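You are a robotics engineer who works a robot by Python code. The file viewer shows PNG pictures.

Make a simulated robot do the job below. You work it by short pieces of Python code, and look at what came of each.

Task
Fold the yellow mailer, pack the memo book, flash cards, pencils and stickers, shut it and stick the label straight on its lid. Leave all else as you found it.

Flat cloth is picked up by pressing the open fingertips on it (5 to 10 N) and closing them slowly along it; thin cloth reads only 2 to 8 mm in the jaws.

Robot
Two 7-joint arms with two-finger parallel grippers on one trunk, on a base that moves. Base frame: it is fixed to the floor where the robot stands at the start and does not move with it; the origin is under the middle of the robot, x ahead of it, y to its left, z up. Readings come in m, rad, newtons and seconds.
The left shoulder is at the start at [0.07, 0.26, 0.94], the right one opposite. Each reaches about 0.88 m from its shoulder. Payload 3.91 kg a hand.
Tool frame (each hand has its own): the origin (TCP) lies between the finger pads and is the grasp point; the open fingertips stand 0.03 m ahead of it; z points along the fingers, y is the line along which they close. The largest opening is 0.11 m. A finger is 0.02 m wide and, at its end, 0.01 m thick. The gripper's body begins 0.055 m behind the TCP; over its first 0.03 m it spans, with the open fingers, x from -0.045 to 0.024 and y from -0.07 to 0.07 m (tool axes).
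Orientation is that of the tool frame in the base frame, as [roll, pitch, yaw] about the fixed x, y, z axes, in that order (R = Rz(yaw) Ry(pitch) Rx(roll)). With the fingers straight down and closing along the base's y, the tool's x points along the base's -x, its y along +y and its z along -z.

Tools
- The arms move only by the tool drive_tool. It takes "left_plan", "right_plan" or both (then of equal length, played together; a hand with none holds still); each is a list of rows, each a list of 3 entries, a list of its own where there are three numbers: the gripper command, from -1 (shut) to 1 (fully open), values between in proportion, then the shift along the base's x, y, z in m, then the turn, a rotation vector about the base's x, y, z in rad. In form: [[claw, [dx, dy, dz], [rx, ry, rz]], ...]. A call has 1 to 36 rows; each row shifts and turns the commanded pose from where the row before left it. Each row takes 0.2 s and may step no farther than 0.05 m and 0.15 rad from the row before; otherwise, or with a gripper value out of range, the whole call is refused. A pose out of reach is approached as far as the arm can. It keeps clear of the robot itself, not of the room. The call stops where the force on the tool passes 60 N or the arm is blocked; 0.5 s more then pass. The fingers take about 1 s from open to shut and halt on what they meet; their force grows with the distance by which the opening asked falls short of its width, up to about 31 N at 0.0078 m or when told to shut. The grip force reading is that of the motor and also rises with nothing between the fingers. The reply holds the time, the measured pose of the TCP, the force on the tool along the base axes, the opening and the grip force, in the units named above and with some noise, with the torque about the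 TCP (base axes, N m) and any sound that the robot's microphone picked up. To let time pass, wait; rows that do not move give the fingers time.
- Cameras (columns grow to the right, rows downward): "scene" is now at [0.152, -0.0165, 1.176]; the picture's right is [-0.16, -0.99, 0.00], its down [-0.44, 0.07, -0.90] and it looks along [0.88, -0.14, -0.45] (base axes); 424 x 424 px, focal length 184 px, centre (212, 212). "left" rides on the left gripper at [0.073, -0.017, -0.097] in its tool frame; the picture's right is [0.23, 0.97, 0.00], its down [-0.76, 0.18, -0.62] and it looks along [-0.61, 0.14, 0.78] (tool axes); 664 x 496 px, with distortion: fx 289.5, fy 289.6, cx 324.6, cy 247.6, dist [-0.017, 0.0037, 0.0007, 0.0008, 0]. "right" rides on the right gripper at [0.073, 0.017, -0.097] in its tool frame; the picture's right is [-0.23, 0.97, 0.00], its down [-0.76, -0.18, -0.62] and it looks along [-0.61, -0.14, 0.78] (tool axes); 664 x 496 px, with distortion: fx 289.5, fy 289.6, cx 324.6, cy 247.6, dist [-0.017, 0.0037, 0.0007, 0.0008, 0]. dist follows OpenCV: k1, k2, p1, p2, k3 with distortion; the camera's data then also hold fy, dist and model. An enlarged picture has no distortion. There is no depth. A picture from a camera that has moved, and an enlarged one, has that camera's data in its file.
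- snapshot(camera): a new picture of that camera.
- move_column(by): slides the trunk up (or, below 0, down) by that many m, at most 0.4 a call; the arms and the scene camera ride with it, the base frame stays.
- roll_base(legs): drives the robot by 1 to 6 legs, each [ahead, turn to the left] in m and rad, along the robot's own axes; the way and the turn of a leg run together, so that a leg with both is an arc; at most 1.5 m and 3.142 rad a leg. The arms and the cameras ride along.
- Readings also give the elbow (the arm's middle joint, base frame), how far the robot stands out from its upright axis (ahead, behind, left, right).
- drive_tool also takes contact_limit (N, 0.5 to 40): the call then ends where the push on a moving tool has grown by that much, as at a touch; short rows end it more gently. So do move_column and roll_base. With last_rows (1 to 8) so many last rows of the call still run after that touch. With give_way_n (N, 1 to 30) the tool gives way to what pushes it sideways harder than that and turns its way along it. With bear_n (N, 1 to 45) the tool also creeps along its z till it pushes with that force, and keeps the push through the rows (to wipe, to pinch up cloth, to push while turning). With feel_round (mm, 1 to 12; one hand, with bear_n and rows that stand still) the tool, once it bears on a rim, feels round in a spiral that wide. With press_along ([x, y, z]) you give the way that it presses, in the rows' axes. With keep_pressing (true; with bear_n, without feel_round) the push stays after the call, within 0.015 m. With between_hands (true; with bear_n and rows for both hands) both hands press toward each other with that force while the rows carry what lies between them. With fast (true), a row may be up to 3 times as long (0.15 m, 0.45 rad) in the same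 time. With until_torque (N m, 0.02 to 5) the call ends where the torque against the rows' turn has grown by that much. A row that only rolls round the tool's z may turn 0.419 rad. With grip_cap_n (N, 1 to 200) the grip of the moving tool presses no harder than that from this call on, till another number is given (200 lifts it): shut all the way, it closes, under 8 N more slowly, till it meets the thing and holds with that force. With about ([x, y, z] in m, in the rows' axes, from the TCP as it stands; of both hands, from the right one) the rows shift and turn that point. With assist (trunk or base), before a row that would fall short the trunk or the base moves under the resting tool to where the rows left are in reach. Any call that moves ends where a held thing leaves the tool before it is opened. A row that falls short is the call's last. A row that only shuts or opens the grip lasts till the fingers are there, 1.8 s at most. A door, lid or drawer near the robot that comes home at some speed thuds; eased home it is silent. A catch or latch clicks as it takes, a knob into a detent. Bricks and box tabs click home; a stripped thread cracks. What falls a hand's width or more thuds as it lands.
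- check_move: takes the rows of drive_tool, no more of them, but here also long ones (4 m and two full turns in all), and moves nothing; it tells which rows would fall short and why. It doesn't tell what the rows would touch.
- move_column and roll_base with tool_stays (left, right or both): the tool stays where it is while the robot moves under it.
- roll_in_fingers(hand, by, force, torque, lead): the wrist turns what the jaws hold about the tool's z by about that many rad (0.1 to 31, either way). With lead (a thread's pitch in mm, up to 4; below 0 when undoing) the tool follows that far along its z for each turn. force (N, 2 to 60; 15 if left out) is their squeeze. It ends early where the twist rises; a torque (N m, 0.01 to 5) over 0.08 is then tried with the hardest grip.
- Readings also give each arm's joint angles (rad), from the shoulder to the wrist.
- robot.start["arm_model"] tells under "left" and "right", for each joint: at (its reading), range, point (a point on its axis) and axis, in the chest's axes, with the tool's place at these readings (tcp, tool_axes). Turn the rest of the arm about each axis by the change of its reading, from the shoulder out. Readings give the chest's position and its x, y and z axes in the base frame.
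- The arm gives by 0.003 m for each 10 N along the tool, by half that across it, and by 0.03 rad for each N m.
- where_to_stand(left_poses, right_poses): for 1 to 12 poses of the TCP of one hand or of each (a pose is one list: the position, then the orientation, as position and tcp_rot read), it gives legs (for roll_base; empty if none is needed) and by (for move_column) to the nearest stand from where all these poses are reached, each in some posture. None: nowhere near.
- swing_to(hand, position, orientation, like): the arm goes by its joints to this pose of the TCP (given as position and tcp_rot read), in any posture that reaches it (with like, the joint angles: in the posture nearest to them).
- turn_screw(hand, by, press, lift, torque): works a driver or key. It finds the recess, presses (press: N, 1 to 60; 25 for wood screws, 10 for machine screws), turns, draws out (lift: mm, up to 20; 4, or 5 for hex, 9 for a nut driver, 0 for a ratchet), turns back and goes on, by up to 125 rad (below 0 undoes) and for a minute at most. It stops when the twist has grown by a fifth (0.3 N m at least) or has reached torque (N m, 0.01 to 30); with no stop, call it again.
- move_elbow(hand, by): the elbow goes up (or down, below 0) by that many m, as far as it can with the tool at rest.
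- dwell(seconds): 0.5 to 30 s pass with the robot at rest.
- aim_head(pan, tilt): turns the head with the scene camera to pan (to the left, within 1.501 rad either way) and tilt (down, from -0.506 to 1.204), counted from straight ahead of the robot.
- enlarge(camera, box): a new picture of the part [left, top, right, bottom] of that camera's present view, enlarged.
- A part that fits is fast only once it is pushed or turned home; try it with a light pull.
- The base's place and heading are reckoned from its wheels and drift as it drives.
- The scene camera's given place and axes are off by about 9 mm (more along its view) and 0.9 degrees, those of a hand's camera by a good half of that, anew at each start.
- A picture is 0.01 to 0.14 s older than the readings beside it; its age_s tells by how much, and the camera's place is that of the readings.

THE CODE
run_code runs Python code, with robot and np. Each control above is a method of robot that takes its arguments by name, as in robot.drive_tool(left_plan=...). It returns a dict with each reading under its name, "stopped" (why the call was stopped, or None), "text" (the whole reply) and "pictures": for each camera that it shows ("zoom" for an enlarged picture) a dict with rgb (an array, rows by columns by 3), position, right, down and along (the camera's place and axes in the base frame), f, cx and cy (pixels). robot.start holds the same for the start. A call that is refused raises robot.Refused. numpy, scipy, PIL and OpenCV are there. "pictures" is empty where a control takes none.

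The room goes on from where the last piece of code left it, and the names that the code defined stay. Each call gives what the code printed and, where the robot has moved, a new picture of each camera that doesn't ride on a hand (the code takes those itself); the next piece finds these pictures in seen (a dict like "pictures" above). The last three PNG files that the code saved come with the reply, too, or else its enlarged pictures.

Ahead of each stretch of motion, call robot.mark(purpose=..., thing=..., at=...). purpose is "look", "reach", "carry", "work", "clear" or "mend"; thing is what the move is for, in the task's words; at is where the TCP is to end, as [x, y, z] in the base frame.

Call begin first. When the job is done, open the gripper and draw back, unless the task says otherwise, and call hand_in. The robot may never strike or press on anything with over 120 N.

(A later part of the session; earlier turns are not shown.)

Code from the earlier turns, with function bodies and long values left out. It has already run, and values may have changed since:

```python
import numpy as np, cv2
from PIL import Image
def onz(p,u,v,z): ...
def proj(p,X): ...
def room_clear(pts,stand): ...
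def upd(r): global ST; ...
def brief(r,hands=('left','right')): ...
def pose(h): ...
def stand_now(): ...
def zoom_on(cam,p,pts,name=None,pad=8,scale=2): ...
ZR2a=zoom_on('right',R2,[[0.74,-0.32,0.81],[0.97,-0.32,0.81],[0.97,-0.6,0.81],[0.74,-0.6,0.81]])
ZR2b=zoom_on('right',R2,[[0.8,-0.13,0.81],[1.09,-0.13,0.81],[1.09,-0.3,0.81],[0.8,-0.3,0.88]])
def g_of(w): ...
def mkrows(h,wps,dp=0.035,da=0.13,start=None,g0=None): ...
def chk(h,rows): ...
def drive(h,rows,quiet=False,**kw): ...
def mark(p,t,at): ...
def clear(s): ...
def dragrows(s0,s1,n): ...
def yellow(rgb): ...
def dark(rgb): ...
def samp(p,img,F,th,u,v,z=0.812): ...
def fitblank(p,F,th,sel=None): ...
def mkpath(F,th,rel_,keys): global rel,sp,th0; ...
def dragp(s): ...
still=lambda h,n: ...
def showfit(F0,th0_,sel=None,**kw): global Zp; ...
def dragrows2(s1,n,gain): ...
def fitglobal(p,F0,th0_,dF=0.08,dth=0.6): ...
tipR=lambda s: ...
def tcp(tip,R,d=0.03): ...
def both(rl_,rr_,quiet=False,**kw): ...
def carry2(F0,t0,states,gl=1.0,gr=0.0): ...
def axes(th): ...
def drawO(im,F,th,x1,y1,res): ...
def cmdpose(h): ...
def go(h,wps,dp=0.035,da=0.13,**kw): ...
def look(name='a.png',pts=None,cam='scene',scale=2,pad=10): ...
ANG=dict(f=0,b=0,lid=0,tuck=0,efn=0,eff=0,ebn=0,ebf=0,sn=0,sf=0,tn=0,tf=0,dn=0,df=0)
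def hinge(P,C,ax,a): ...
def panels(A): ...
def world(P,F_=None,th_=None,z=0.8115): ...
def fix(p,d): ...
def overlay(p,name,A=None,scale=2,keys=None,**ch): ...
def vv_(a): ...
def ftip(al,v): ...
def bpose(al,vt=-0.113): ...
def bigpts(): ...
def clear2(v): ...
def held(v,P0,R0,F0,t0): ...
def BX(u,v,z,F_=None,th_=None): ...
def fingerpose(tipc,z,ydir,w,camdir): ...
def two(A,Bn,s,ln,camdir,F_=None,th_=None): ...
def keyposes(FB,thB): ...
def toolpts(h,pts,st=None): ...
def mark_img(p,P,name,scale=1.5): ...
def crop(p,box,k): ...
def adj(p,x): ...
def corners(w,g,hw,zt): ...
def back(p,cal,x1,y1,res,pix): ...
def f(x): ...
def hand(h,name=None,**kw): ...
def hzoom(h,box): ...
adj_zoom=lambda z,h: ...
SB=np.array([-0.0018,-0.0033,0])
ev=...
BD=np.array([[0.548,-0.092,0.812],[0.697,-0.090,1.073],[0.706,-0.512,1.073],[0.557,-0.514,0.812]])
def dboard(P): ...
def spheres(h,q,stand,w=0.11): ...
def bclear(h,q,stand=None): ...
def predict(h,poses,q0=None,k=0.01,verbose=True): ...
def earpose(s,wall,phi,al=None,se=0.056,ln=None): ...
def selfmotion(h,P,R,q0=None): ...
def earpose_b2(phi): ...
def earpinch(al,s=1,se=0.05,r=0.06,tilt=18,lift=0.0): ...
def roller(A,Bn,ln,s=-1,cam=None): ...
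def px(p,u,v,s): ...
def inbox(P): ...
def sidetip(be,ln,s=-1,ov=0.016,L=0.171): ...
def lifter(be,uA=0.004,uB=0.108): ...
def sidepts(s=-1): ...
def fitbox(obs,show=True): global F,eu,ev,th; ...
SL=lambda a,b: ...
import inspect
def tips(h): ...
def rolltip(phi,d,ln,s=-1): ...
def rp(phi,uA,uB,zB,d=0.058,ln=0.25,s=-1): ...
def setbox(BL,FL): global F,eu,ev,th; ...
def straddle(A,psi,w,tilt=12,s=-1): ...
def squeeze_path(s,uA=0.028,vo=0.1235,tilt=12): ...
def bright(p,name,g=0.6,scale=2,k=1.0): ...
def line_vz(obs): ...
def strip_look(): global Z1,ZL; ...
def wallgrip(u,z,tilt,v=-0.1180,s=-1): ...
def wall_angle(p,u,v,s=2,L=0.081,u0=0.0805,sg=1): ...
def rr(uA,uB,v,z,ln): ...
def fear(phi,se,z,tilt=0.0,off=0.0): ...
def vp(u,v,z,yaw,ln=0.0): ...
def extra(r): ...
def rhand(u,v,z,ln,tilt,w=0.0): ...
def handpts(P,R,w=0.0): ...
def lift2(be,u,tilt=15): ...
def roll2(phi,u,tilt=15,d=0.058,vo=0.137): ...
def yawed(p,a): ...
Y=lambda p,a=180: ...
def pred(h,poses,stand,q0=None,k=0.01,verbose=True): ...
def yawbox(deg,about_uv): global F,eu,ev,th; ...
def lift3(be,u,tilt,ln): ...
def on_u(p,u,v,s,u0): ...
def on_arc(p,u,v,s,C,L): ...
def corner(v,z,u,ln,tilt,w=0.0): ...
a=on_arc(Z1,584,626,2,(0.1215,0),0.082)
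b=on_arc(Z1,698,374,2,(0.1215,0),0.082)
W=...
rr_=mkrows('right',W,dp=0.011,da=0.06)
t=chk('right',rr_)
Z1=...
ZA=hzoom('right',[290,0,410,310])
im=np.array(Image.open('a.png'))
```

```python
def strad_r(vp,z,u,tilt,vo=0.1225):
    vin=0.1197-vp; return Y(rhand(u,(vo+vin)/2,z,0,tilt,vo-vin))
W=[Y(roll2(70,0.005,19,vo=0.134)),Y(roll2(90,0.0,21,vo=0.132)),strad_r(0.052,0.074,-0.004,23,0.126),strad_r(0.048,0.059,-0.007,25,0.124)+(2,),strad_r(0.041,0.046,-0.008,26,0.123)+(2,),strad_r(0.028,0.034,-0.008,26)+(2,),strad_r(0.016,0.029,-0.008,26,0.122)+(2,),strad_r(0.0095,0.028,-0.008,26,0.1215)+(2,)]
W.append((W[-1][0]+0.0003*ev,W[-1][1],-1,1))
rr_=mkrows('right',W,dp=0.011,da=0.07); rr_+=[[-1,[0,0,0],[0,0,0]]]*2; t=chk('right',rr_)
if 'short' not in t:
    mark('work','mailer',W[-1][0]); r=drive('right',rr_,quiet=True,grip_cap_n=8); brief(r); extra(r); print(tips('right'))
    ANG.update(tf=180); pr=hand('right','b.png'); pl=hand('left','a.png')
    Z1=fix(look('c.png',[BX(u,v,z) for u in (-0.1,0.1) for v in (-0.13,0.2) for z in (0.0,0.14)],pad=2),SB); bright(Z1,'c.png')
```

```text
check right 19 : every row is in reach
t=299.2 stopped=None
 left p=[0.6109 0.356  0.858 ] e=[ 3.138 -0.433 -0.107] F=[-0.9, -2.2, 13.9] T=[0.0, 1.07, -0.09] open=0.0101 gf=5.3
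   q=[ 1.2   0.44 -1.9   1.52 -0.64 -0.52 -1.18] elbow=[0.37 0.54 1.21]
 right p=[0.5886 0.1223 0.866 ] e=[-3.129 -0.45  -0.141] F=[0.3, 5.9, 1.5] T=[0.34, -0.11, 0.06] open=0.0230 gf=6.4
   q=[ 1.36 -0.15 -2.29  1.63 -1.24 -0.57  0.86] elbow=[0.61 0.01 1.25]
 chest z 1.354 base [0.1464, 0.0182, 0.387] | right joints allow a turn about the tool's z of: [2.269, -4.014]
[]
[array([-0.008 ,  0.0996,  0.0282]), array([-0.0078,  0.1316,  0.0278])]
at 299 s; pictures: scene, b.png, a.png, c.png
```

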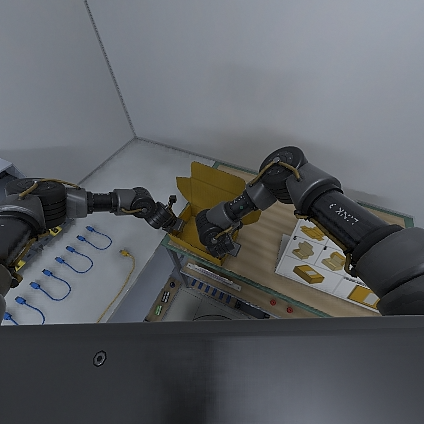

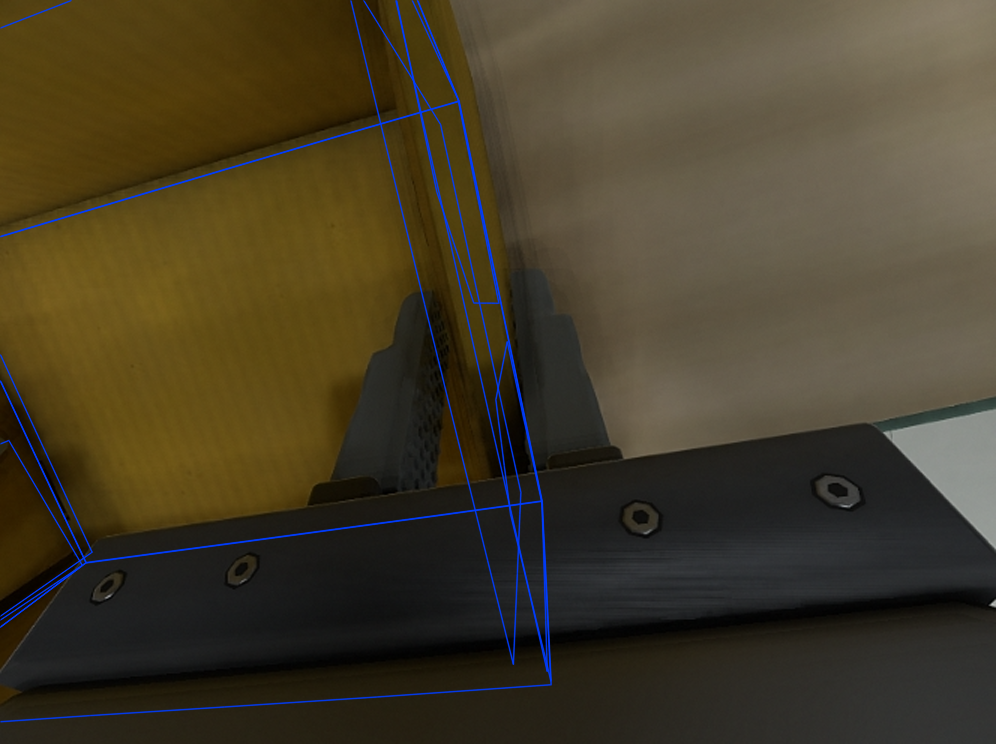

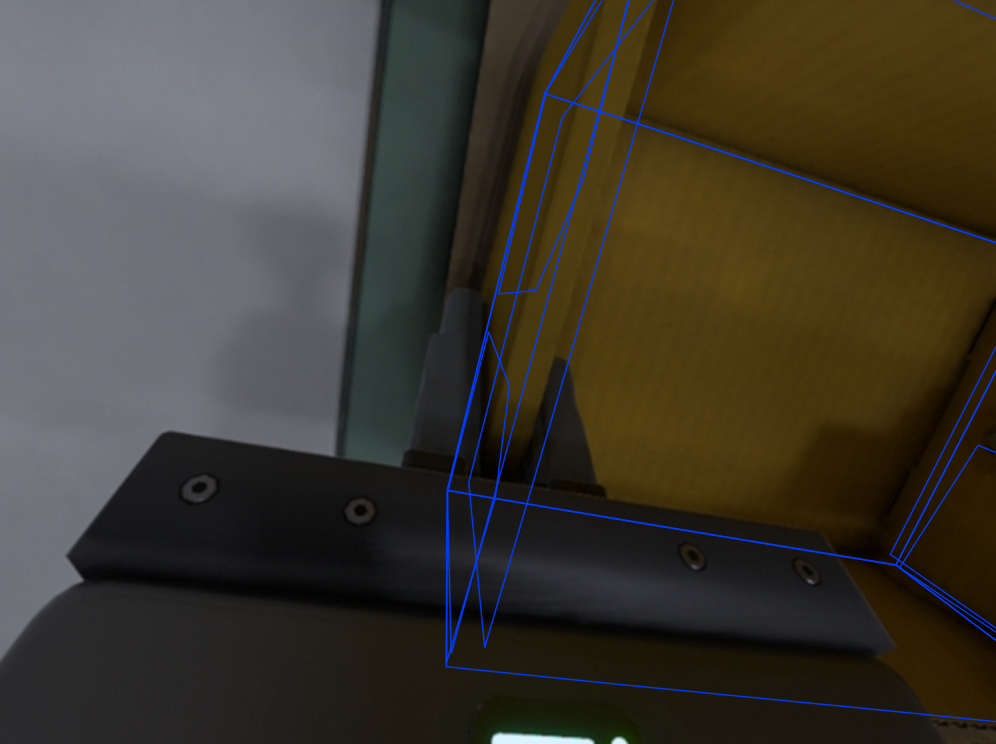

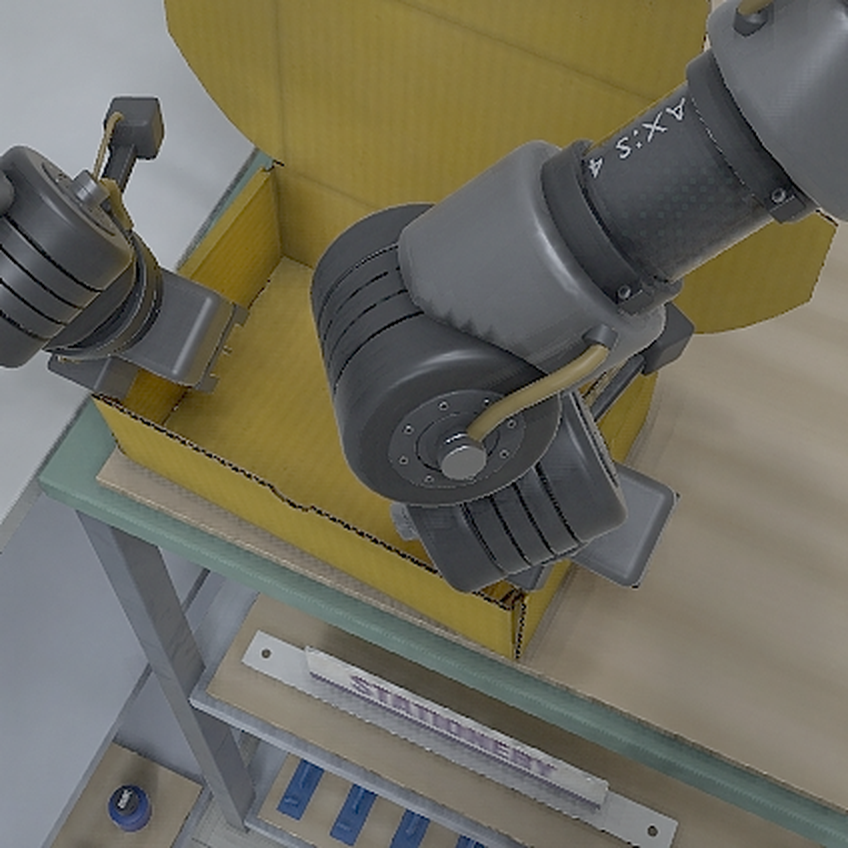

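```python
P,R=pose('right'); mark('work','mailer',P)
r=drive('right',[[-1,[0,0,0],[0,0,0]]]*5,quiet=True,grip_cap_n=15); brief(r); extra(r); print(tips('right'))
ZA=hzoom('left',[560,170,664,380]); bright(ZA,'a.png',g=0.55,k=2.0,scale=1.8)
pr=hand('right','b.png')
```

```text
t=300.3 stopped=None
 left p=[0.6108 0.3559 0.858 ] e=[ 3.14  -0.433 -0.106] F=[-0.3, -2.6, 14.9] T=[0.02, 1.06, -0.05] open=0.0101 gf=5.4
   q=[ 1.2   0.44 -1.9   1.52 -0.64 -0.52 -1.18] elbow=[0.37 0.54 1.21]
 right p=[0.5886 0.1223 0.866 ] e=[-3.129 -0.454 -0.136] F=[-1.3, 3.3, 4.6] T=[0.5, -0.12, -0.05] open=0.0209 gf=13.1
   q=[ 1.36 -0.15 -2.29  1.63 -1.24 -0.57  0.86] elbow=[0.61 0.01 1.25]
 chest z 1.354 base [0.1464, 0.0181, 0.387] | right joints allow a turn about the tool's z of: [2.269, -4.014]
[]
[array([-0.0081,  0.1006,  0.0282]), array([-0.008 ,  0.1305,  0.0279])]
at 300 s; pictures: scene, a.png, b.png
```

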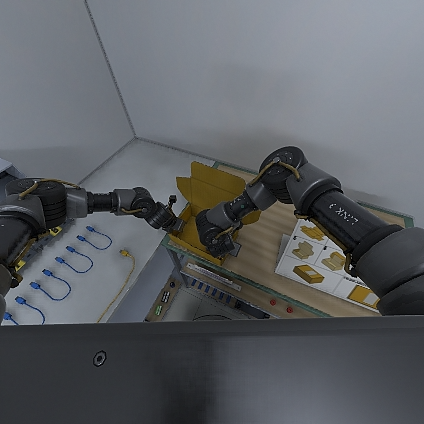

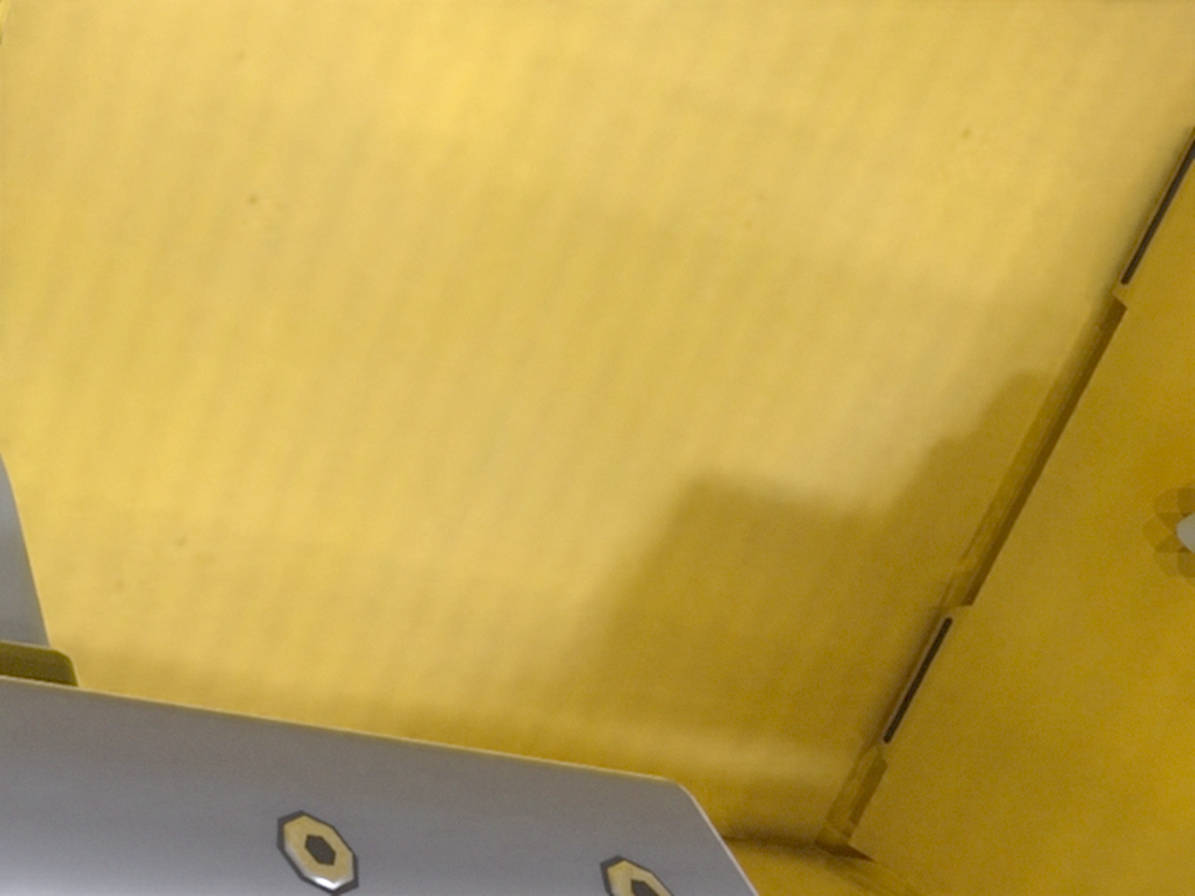

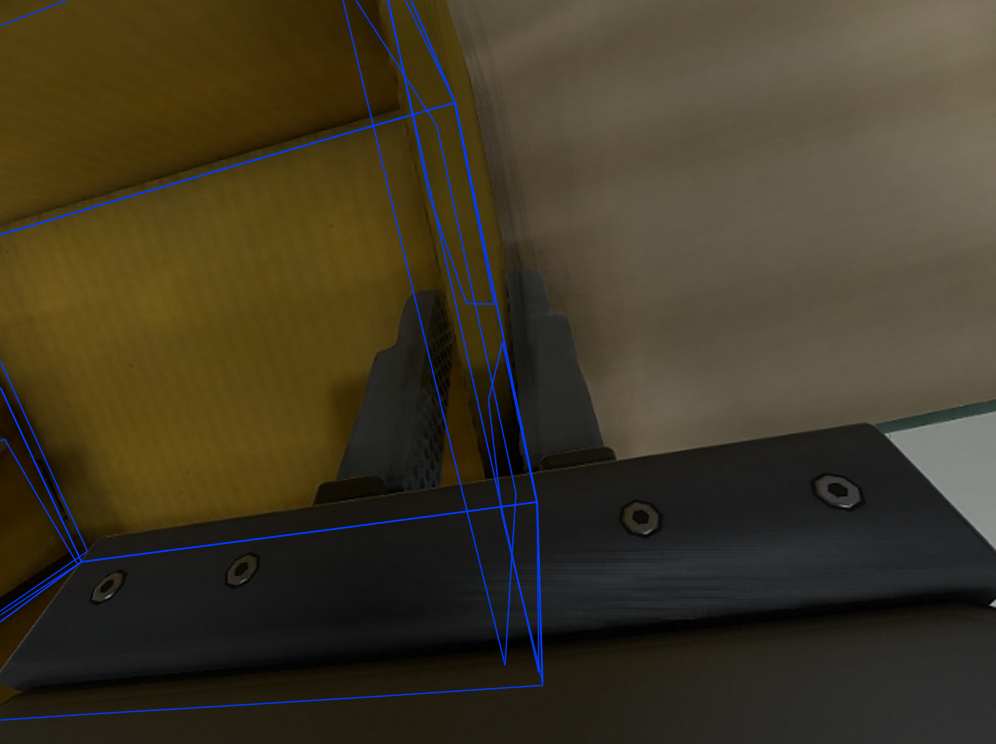

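```python
P,R=pose('right'); mark('work','mailer',P)
g=g_of(0.007)
r=drive('right',[[g,[0,0,0],[0,0,0]]]*5,quiet=True,grip_cap_n=200); brief(r); extra(r); print(tips('right'))
ZA=hzoom('left',[560,170,664,380]); bright(ZA,'a.png',g=0.55,k=2.0,scale=1.8)
pr=hand('right','b.png')
```

```text
t=302.6 stopped=None
 left p=[0.6107 0.358  0.8568] e=[-3.139 -0.436 -0.103] F=[-1.9, 0.7, 15.2] T=[0.0, 0.79, -0.1] open=0.0100 gf=4.6
   q=[ 1.2   0.44 -1.9   1.52 -0.64 -0.52 -1.17] elbow=[0.37 0.53 1.21]
 right p=[0.5889 0.1175 0.8672] e=[-3.129 -0.456 -0.134] F=[-0.8, -6.0, 0.9] T=[-0.21, -0.18, -0.01] open=0.0099 gf=12.9
   q=[ 1.36 -0.15 -2.29  1.64 -1.24 -0.58  0.87] elbow=[0.61 0.01 1.26]
 chest z 1.353 base [0.1464, 0.0182, 0.387] | right joints allow a turn about the tool's z of: [2.269, -4.014]
[]
[array([-0.009 ,  0.1108,  0.0294]), array([-0.009 ,  0.1297,  0.0292])]
at 303 s; pictures: scene, a.png, b.png
```

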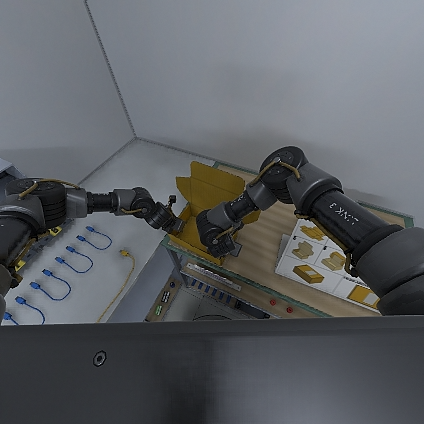

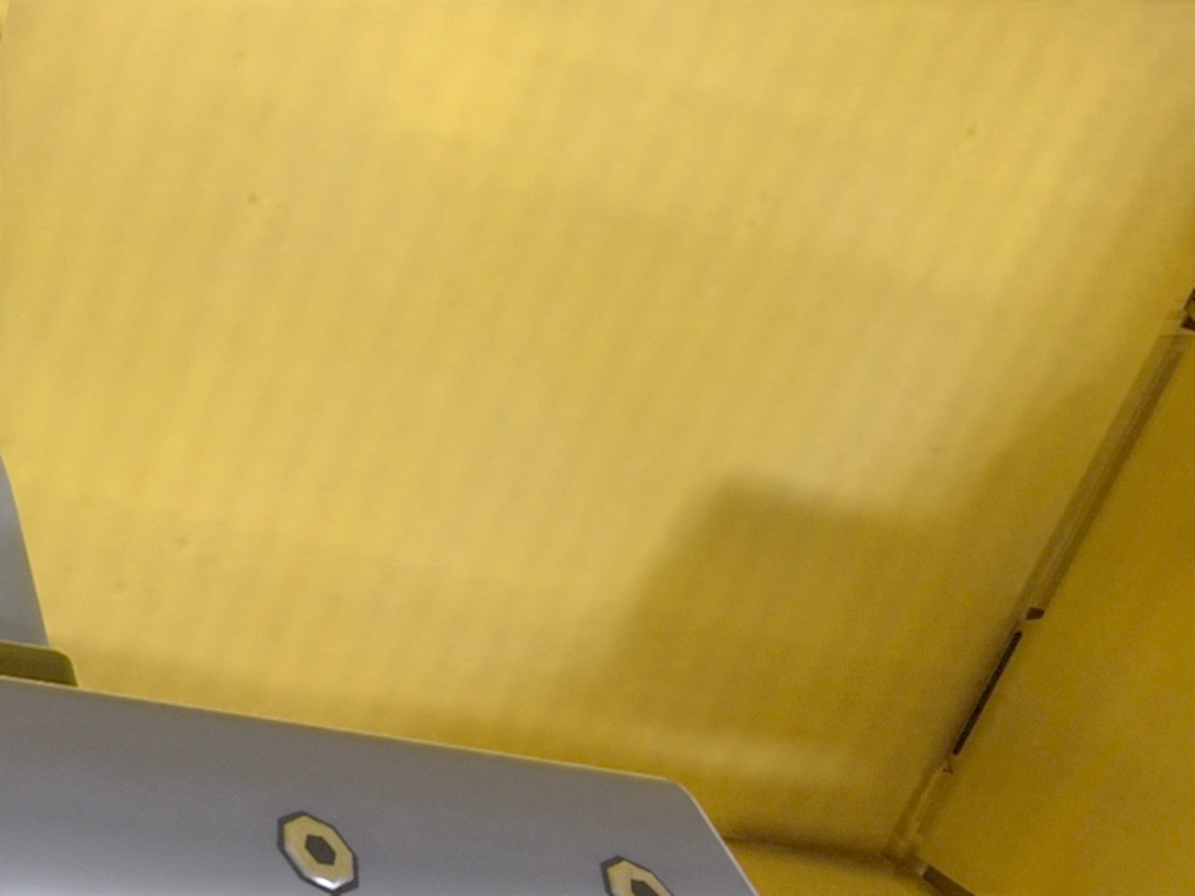

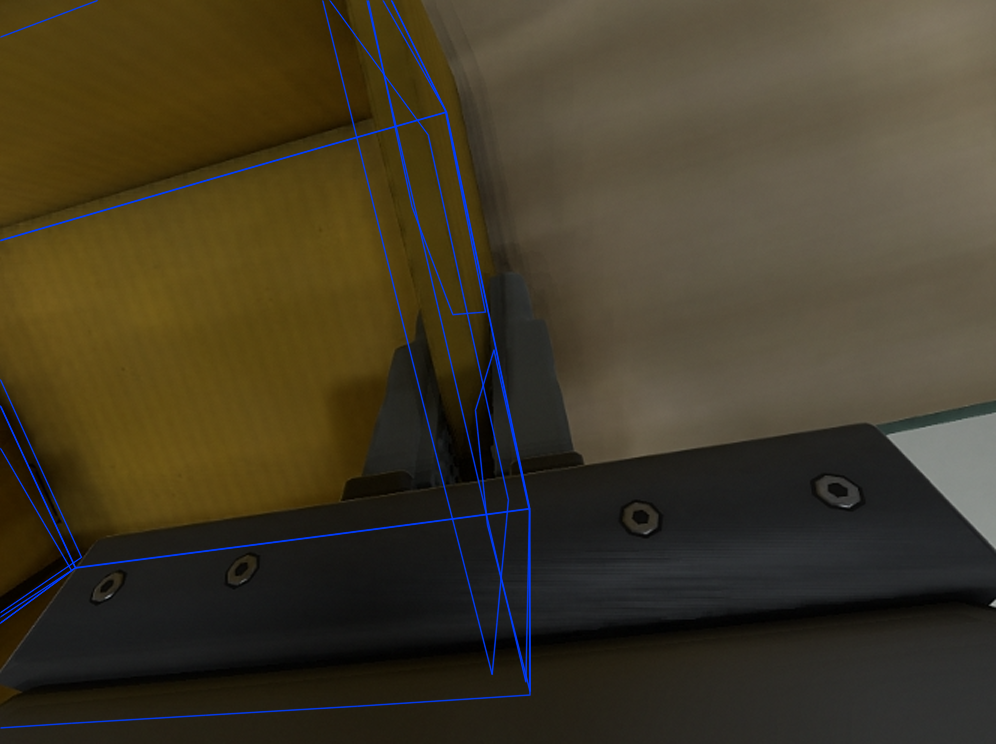

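```python
P,R=pose('right'); mark('work','mailer',P-[0,0,0.007])
d=[float(x) for x in 0.001*ev+[0,0,-0.002]]
r=drive('right',[[-1,d,[0,0,0]]]*3+[[-1,[0,0,0],[0,0,0]]]*7,quiet=True,bear_n=30,press_along=[0,0,-1],keep_pressing=True,grip_cap_n=7); brief(r); extra(r); print(tips('right'))
ZA=hzoom('left',[560,170,664,380]); bright(ZA,'a.png',g=0.55,k=2.0,scale=1.8)
ZB_=hzoom('left',[614,295,664,350]); bright(ZB_,'b.png',g=0.55,k=2.4,scale=1.3)
```

```text
t=304.8 stopped=None
 left p=[0.6106 0.3581 0.8568] e=[-3.139 -0.436 -0.103] F=[0.0, -0.6, 13.5] T=[-0.03, 0.87, -0.14] open=0.0100 gf=4.6
   q=[ 1.2   0.44 -1.9   1.52 -0.64 -0.52 -1.18] elbow=[0.37 0.54 1.21]
 right p=[0.5871 0.1191 0.8578] e=[ 3.137 -0.424 -0.128] F=[2.5, -4.5, 28.4] T=[0.03, 1.16, -0.01] open=0.0094 gf=11.3
   q=[ 1.34 -0.14 -2.29  1.61 -1.21 -0.56  0.81] elbow=[0.61 0.01 1.25]
 chest z 1.354 base [0.1464, 0.0182, 0.387] | right joints allow a turn about the tool's z of: [2.269, -3.84] | heard: click, click
['right_still pressing with: 30', 'heard: click, click']
[array([-0.0062,  0.1101,  0.0194]), array([-0.0061,  0.1285,  0.0195])]
at 305 s; pictures: scene, a.png, b.png
```

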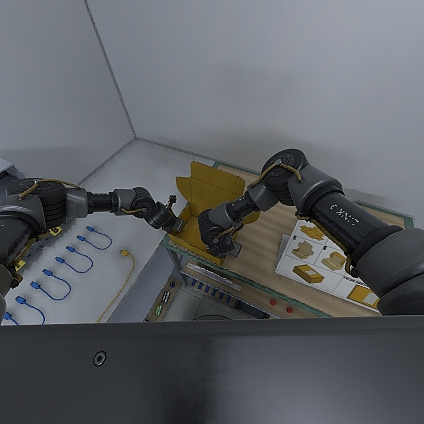

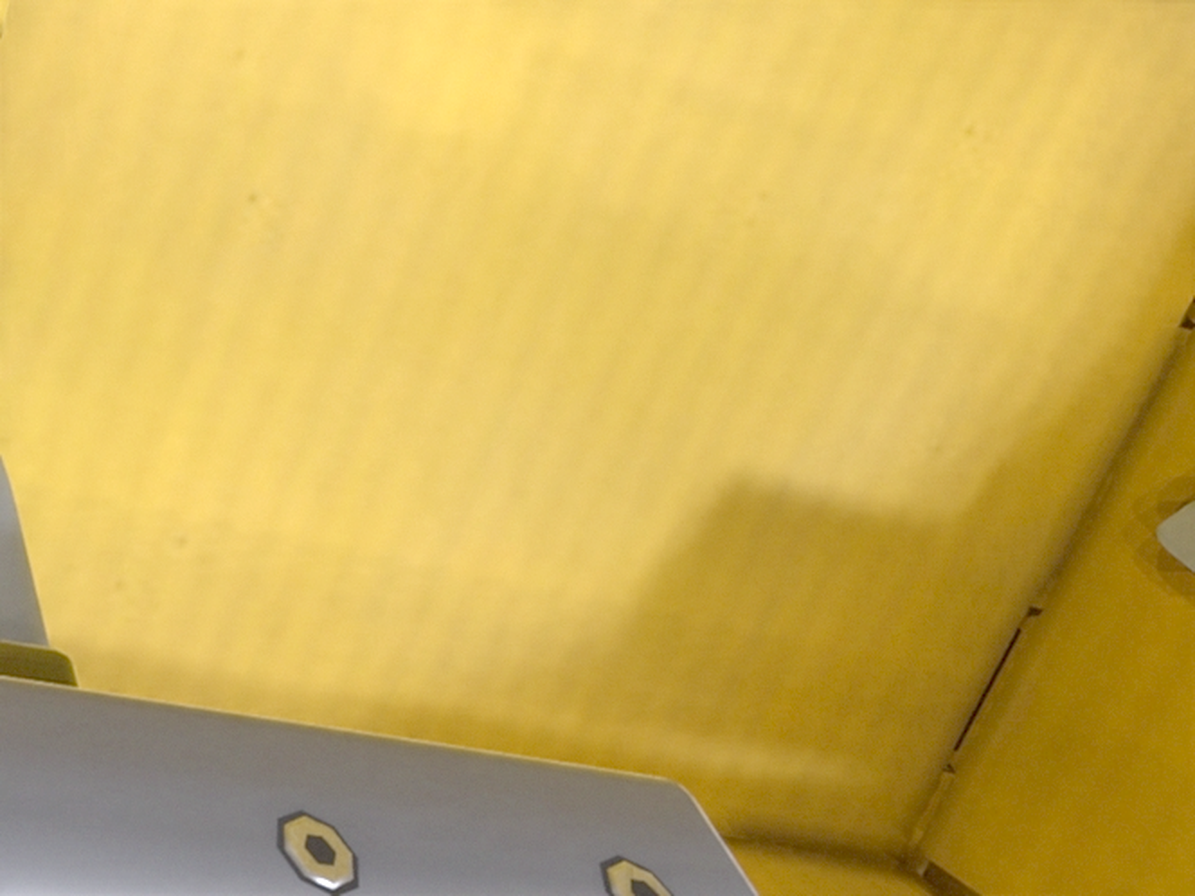

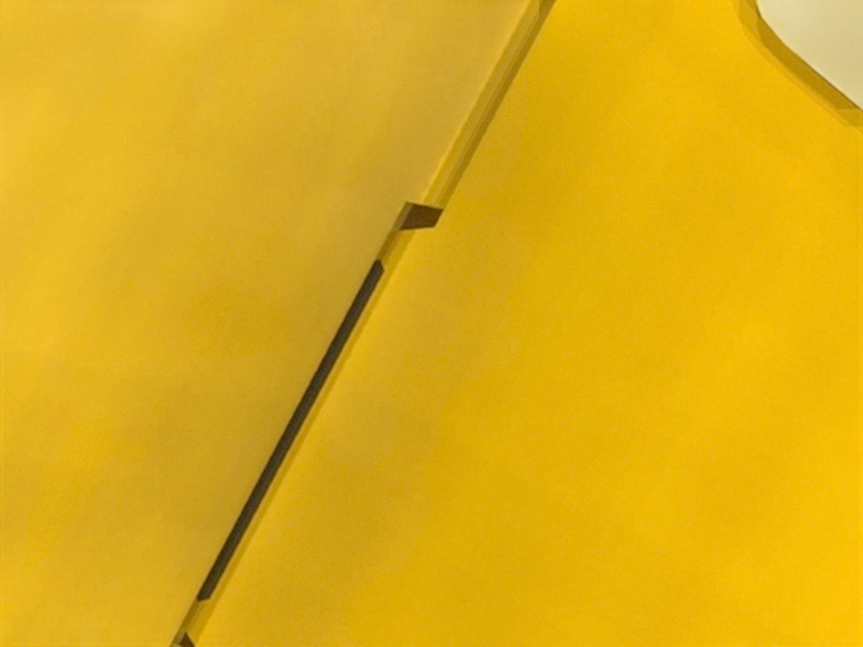

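```python
print(tips('left'))
pr=hand('right','b.png')
ZA=hzoom('right',[0,280,70,400]); bright(ZA,'a.png',g=0.55,k=2.4,scale=1.8)
Z1=fix(look('c.png',[BX(u,v,z) for u in (-0.085,0.0) for v in (-0.13,-0.105) for z in (0.0,0.09)],pad=2),SB); bright(Z1,'c.png')
```

```text
[array([ 0.0013, -0.1307,  0.0186]), array([ 0.0008, -0.1117,  0.0186])]
at 305 s; pictures: b.png, a.png, c.png
```

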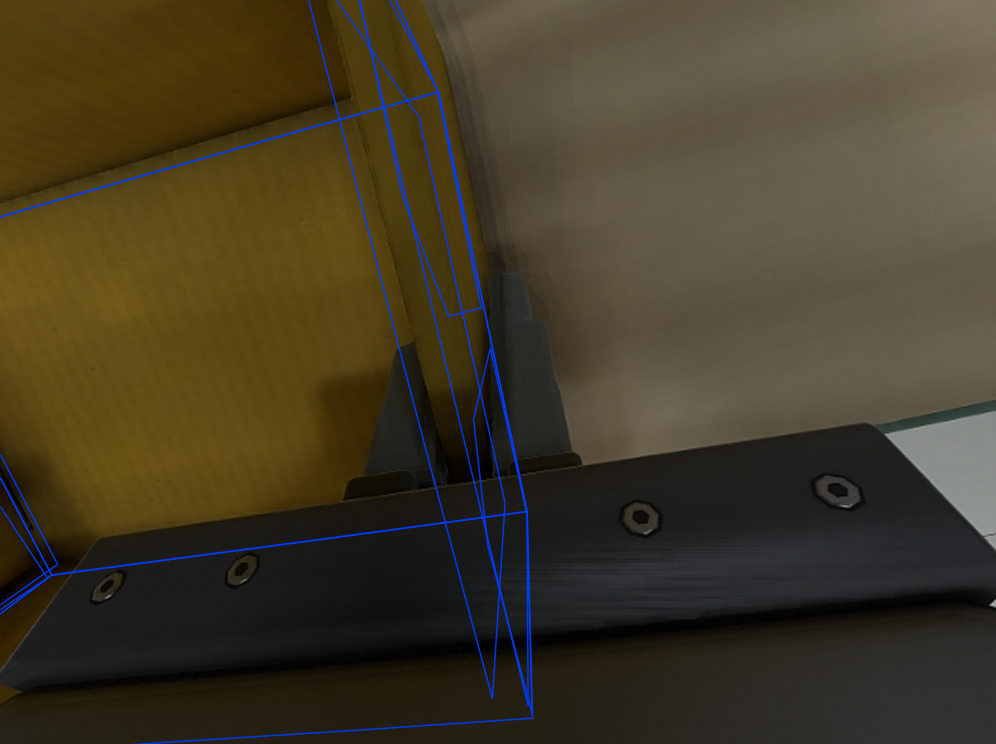

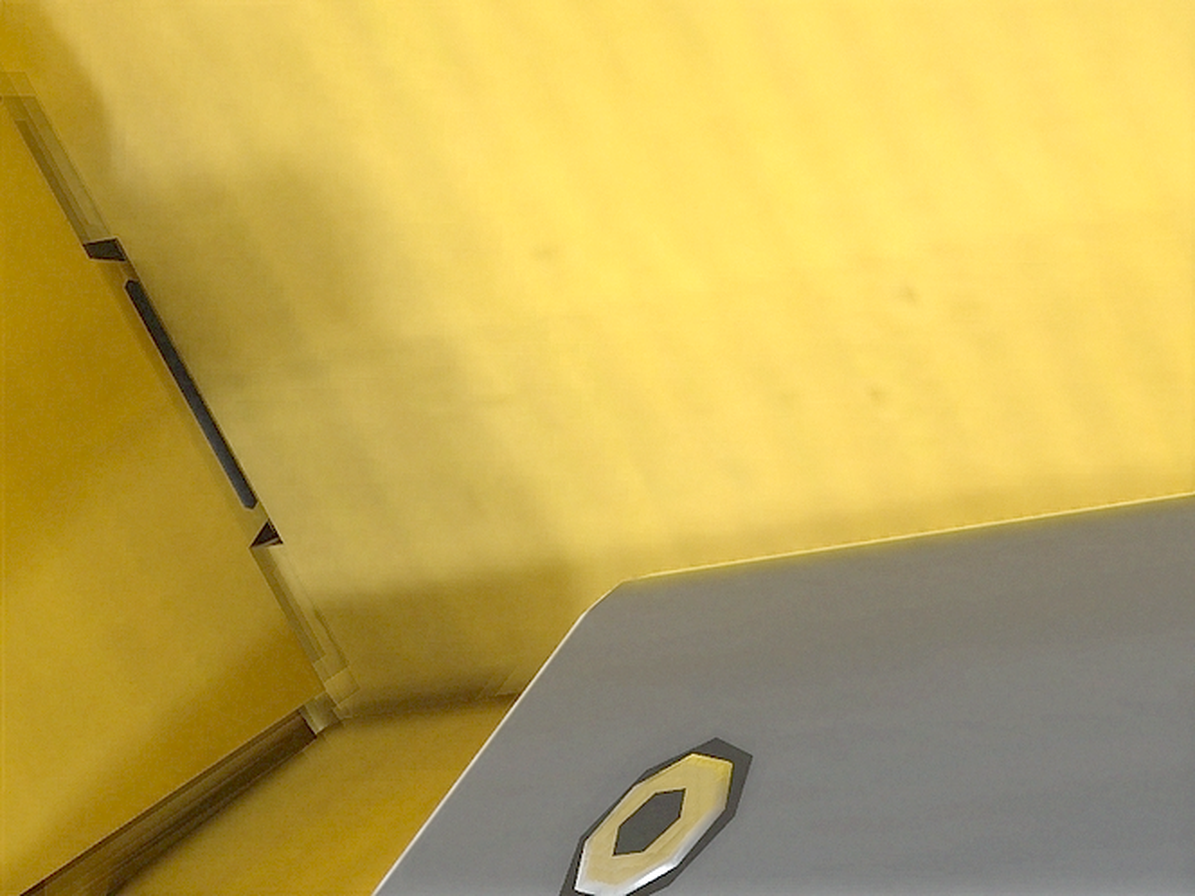

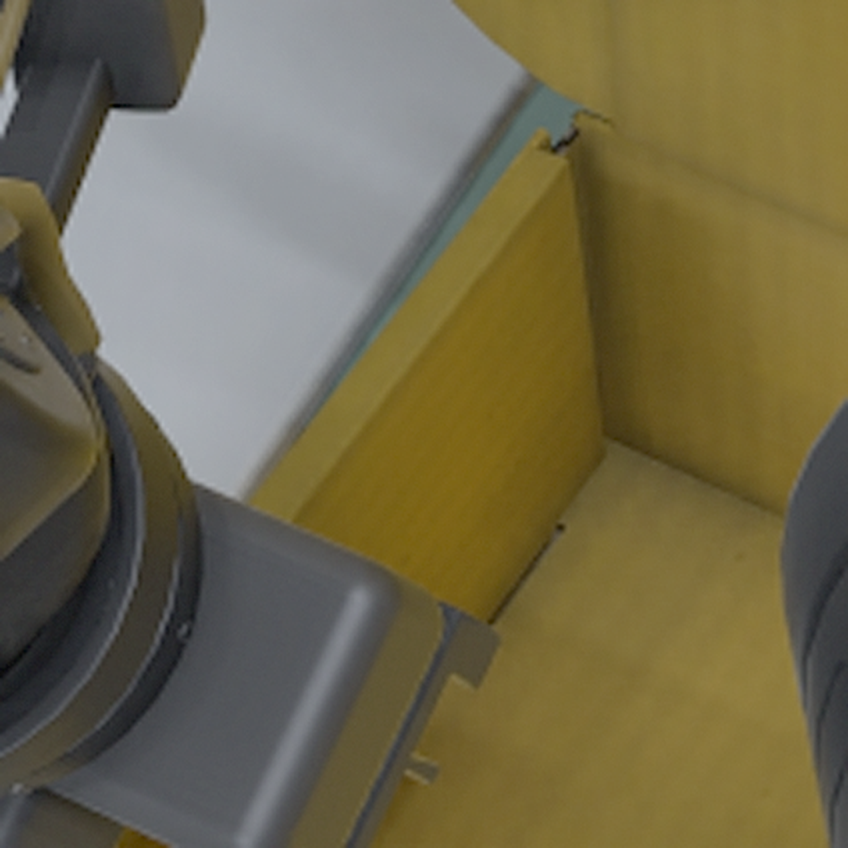

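```python
P,R=pose('left'); mark('work','mailer',P-[0,0,0.002])
r=drive('left',[[-1,[0,0,0],[0,0,0]]]*8,quiet=True,bear_n=42,press_along=[0,0,-1],keep_pressing=True,grip_cap_n=12); brief(r); extra(r); print(tips('left'))
ZA=hzoom('right',[0,280,70,400]); bright(ZA,'a.png',g=0.55,k=2.4,scale=1.8)
```

```text
t=306.6 stopped=None
 left p=[0.6102 0.3576 0.8571] e=[ 3.141 -0.418 -0.105] F=[0.1, 2.7, 40.3] T=[0.05, 1.75, -0.15] open=0.0097 gf=12.0
   q=[ 1.19  0.42 -1.9   1.49 -0.66 -0.5  -1.17] elbow=[0.37 0.53 1.21]
 right p=[0.5869 0.119  0.8575] e=[ 3.141 -0.422 -0.128] F=[4.5, -2.2, 28.4] T=[0.07, 1.34, 0.0] open=0.0094 gf=11.2
   q=[ 1.34 -0.13 -2.28  1.6  -1.2  -0.55  0.8 ] elbow=[0.62 0.01 1.25]
 chest z 1.353 base [0.1464, 0.0182, 0.387] | left joints allow a turn about the tool's z of: [2.094, -6.283] | heard: click, click
['left_still pressing with: 42', 'right_still pressing with: 30', 'heard: click, click']
[array([ 0.0021, -0.1299,  0.0187]), array([ 0.0016, -0.1112,  0.0187])]
at 307 s; pictures: scene, a.png
```

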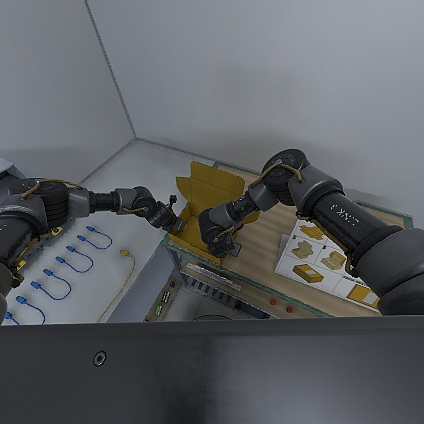

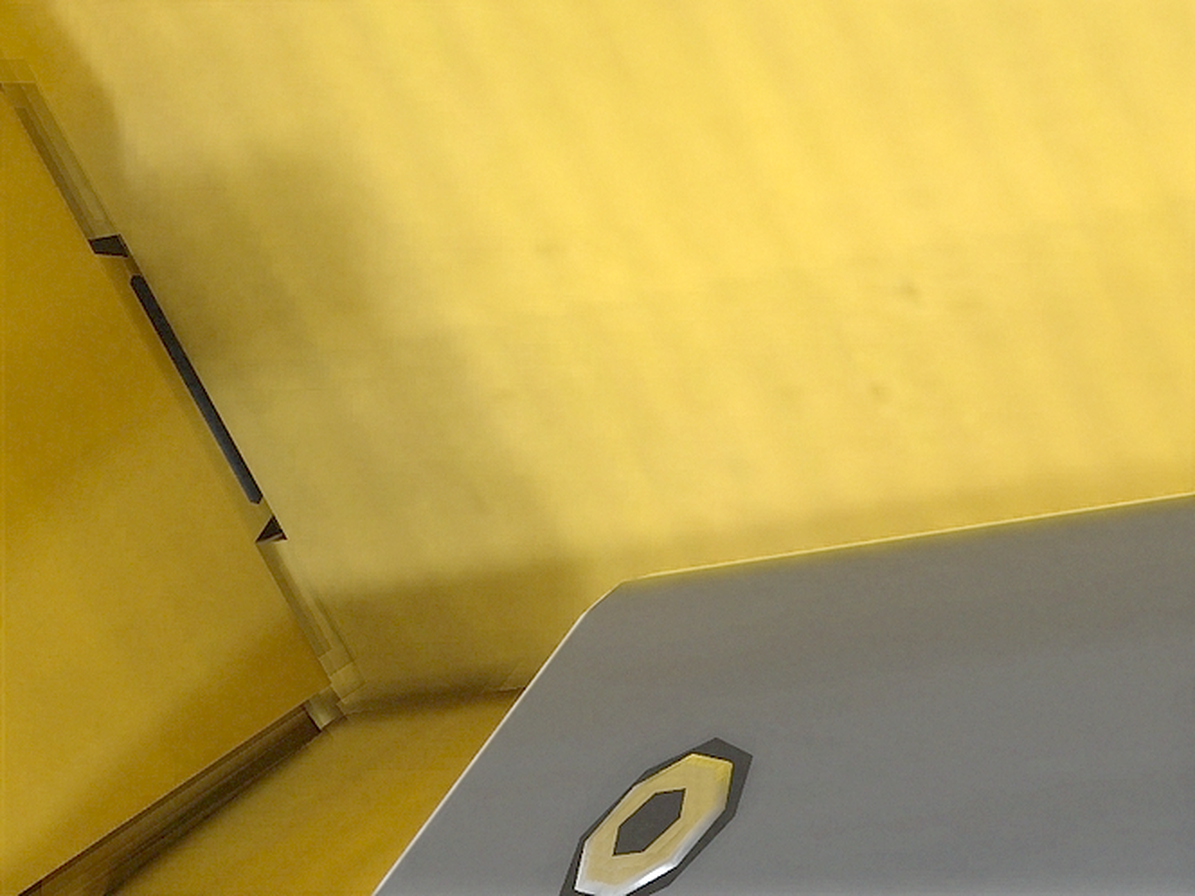

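```python
for nm in ('R2','ZR2','ZR2a','ZR2b','ZR','ZL'):
    p=globals()[nm]; print(nm,p['rgb'].shape,np.round(p['position'],3),np.round(p['along'],2),round(p['f']))
Image.fromarray(ZR2a['rgb']).resize((1328,996),Image.LANCZOS).save('a.png'); Image.fromarray(ZR2b['rgb']).resize((1328,996),Image.LANCZOS).save('b.png')
p=robot.snapshot(camera='scene')['pictures']['scene']
Z1=fix(look('c.png',[[x,y,0.81] for x in (0.75,1.1) for y in (-0.62,-0.1)],pad=3),SB)
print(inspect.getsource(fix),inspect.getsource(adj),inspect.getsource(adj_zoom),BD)
```

```text
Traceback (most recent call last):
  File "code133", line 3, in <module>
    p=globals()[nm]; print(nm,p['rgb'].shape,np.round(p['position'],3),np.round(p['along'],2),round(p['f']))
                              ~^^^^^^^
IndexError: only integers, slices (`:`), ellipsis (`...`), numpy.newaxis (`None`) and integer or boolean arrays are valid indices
at 307 s; pictures: none, as the robot has not moved
```

```python
for nm in ('ZR2','ZR2a','ZR2b','ZR'):
    p=globals()[nm]; print(nm,p['rgb'].shape,np.round(p['position'],3),np.round(p['along'],2),round(p['f']))
Image.fromarray(ZR2a['rgb']).resize((1328,996),Image.LANCZOS).save('a.png'); Image.fromarray(ZR2b['rgb']).resize((1328,996),Image.LANCZOS).save('b.png')
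Z1=fix(look('c.png',[[x,y,0.81] for x in (0.75,1.1) for y in (-0.62,-0.1)],pad=3),SB)
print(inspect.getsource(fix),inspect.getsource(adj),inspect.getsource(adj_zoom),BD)
```

```text
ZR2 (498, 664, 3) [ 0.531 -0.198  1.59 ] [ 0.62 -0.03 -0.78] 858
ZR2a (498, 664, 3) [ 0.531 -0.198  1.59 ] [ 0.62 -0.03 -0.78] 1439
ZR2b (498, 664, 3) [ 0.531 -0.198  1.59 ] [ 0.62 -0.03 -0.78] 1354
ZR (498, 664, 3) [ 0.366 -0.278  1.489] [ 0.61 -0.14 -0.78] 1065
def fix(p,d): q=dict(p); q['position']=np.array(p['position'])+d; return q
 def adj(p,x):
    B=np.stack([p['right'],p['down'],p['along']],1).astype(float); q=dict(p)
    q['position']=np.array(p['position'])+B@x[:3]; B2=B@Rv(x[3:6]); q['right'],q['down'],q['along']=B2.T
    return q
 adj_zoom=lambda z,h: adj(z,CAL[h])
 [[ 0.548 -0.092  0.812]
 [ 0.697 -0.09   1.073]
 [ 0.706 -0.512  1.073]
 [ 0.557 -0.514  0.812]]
at 307 s; pictures: a.png, b.png, c.png
```

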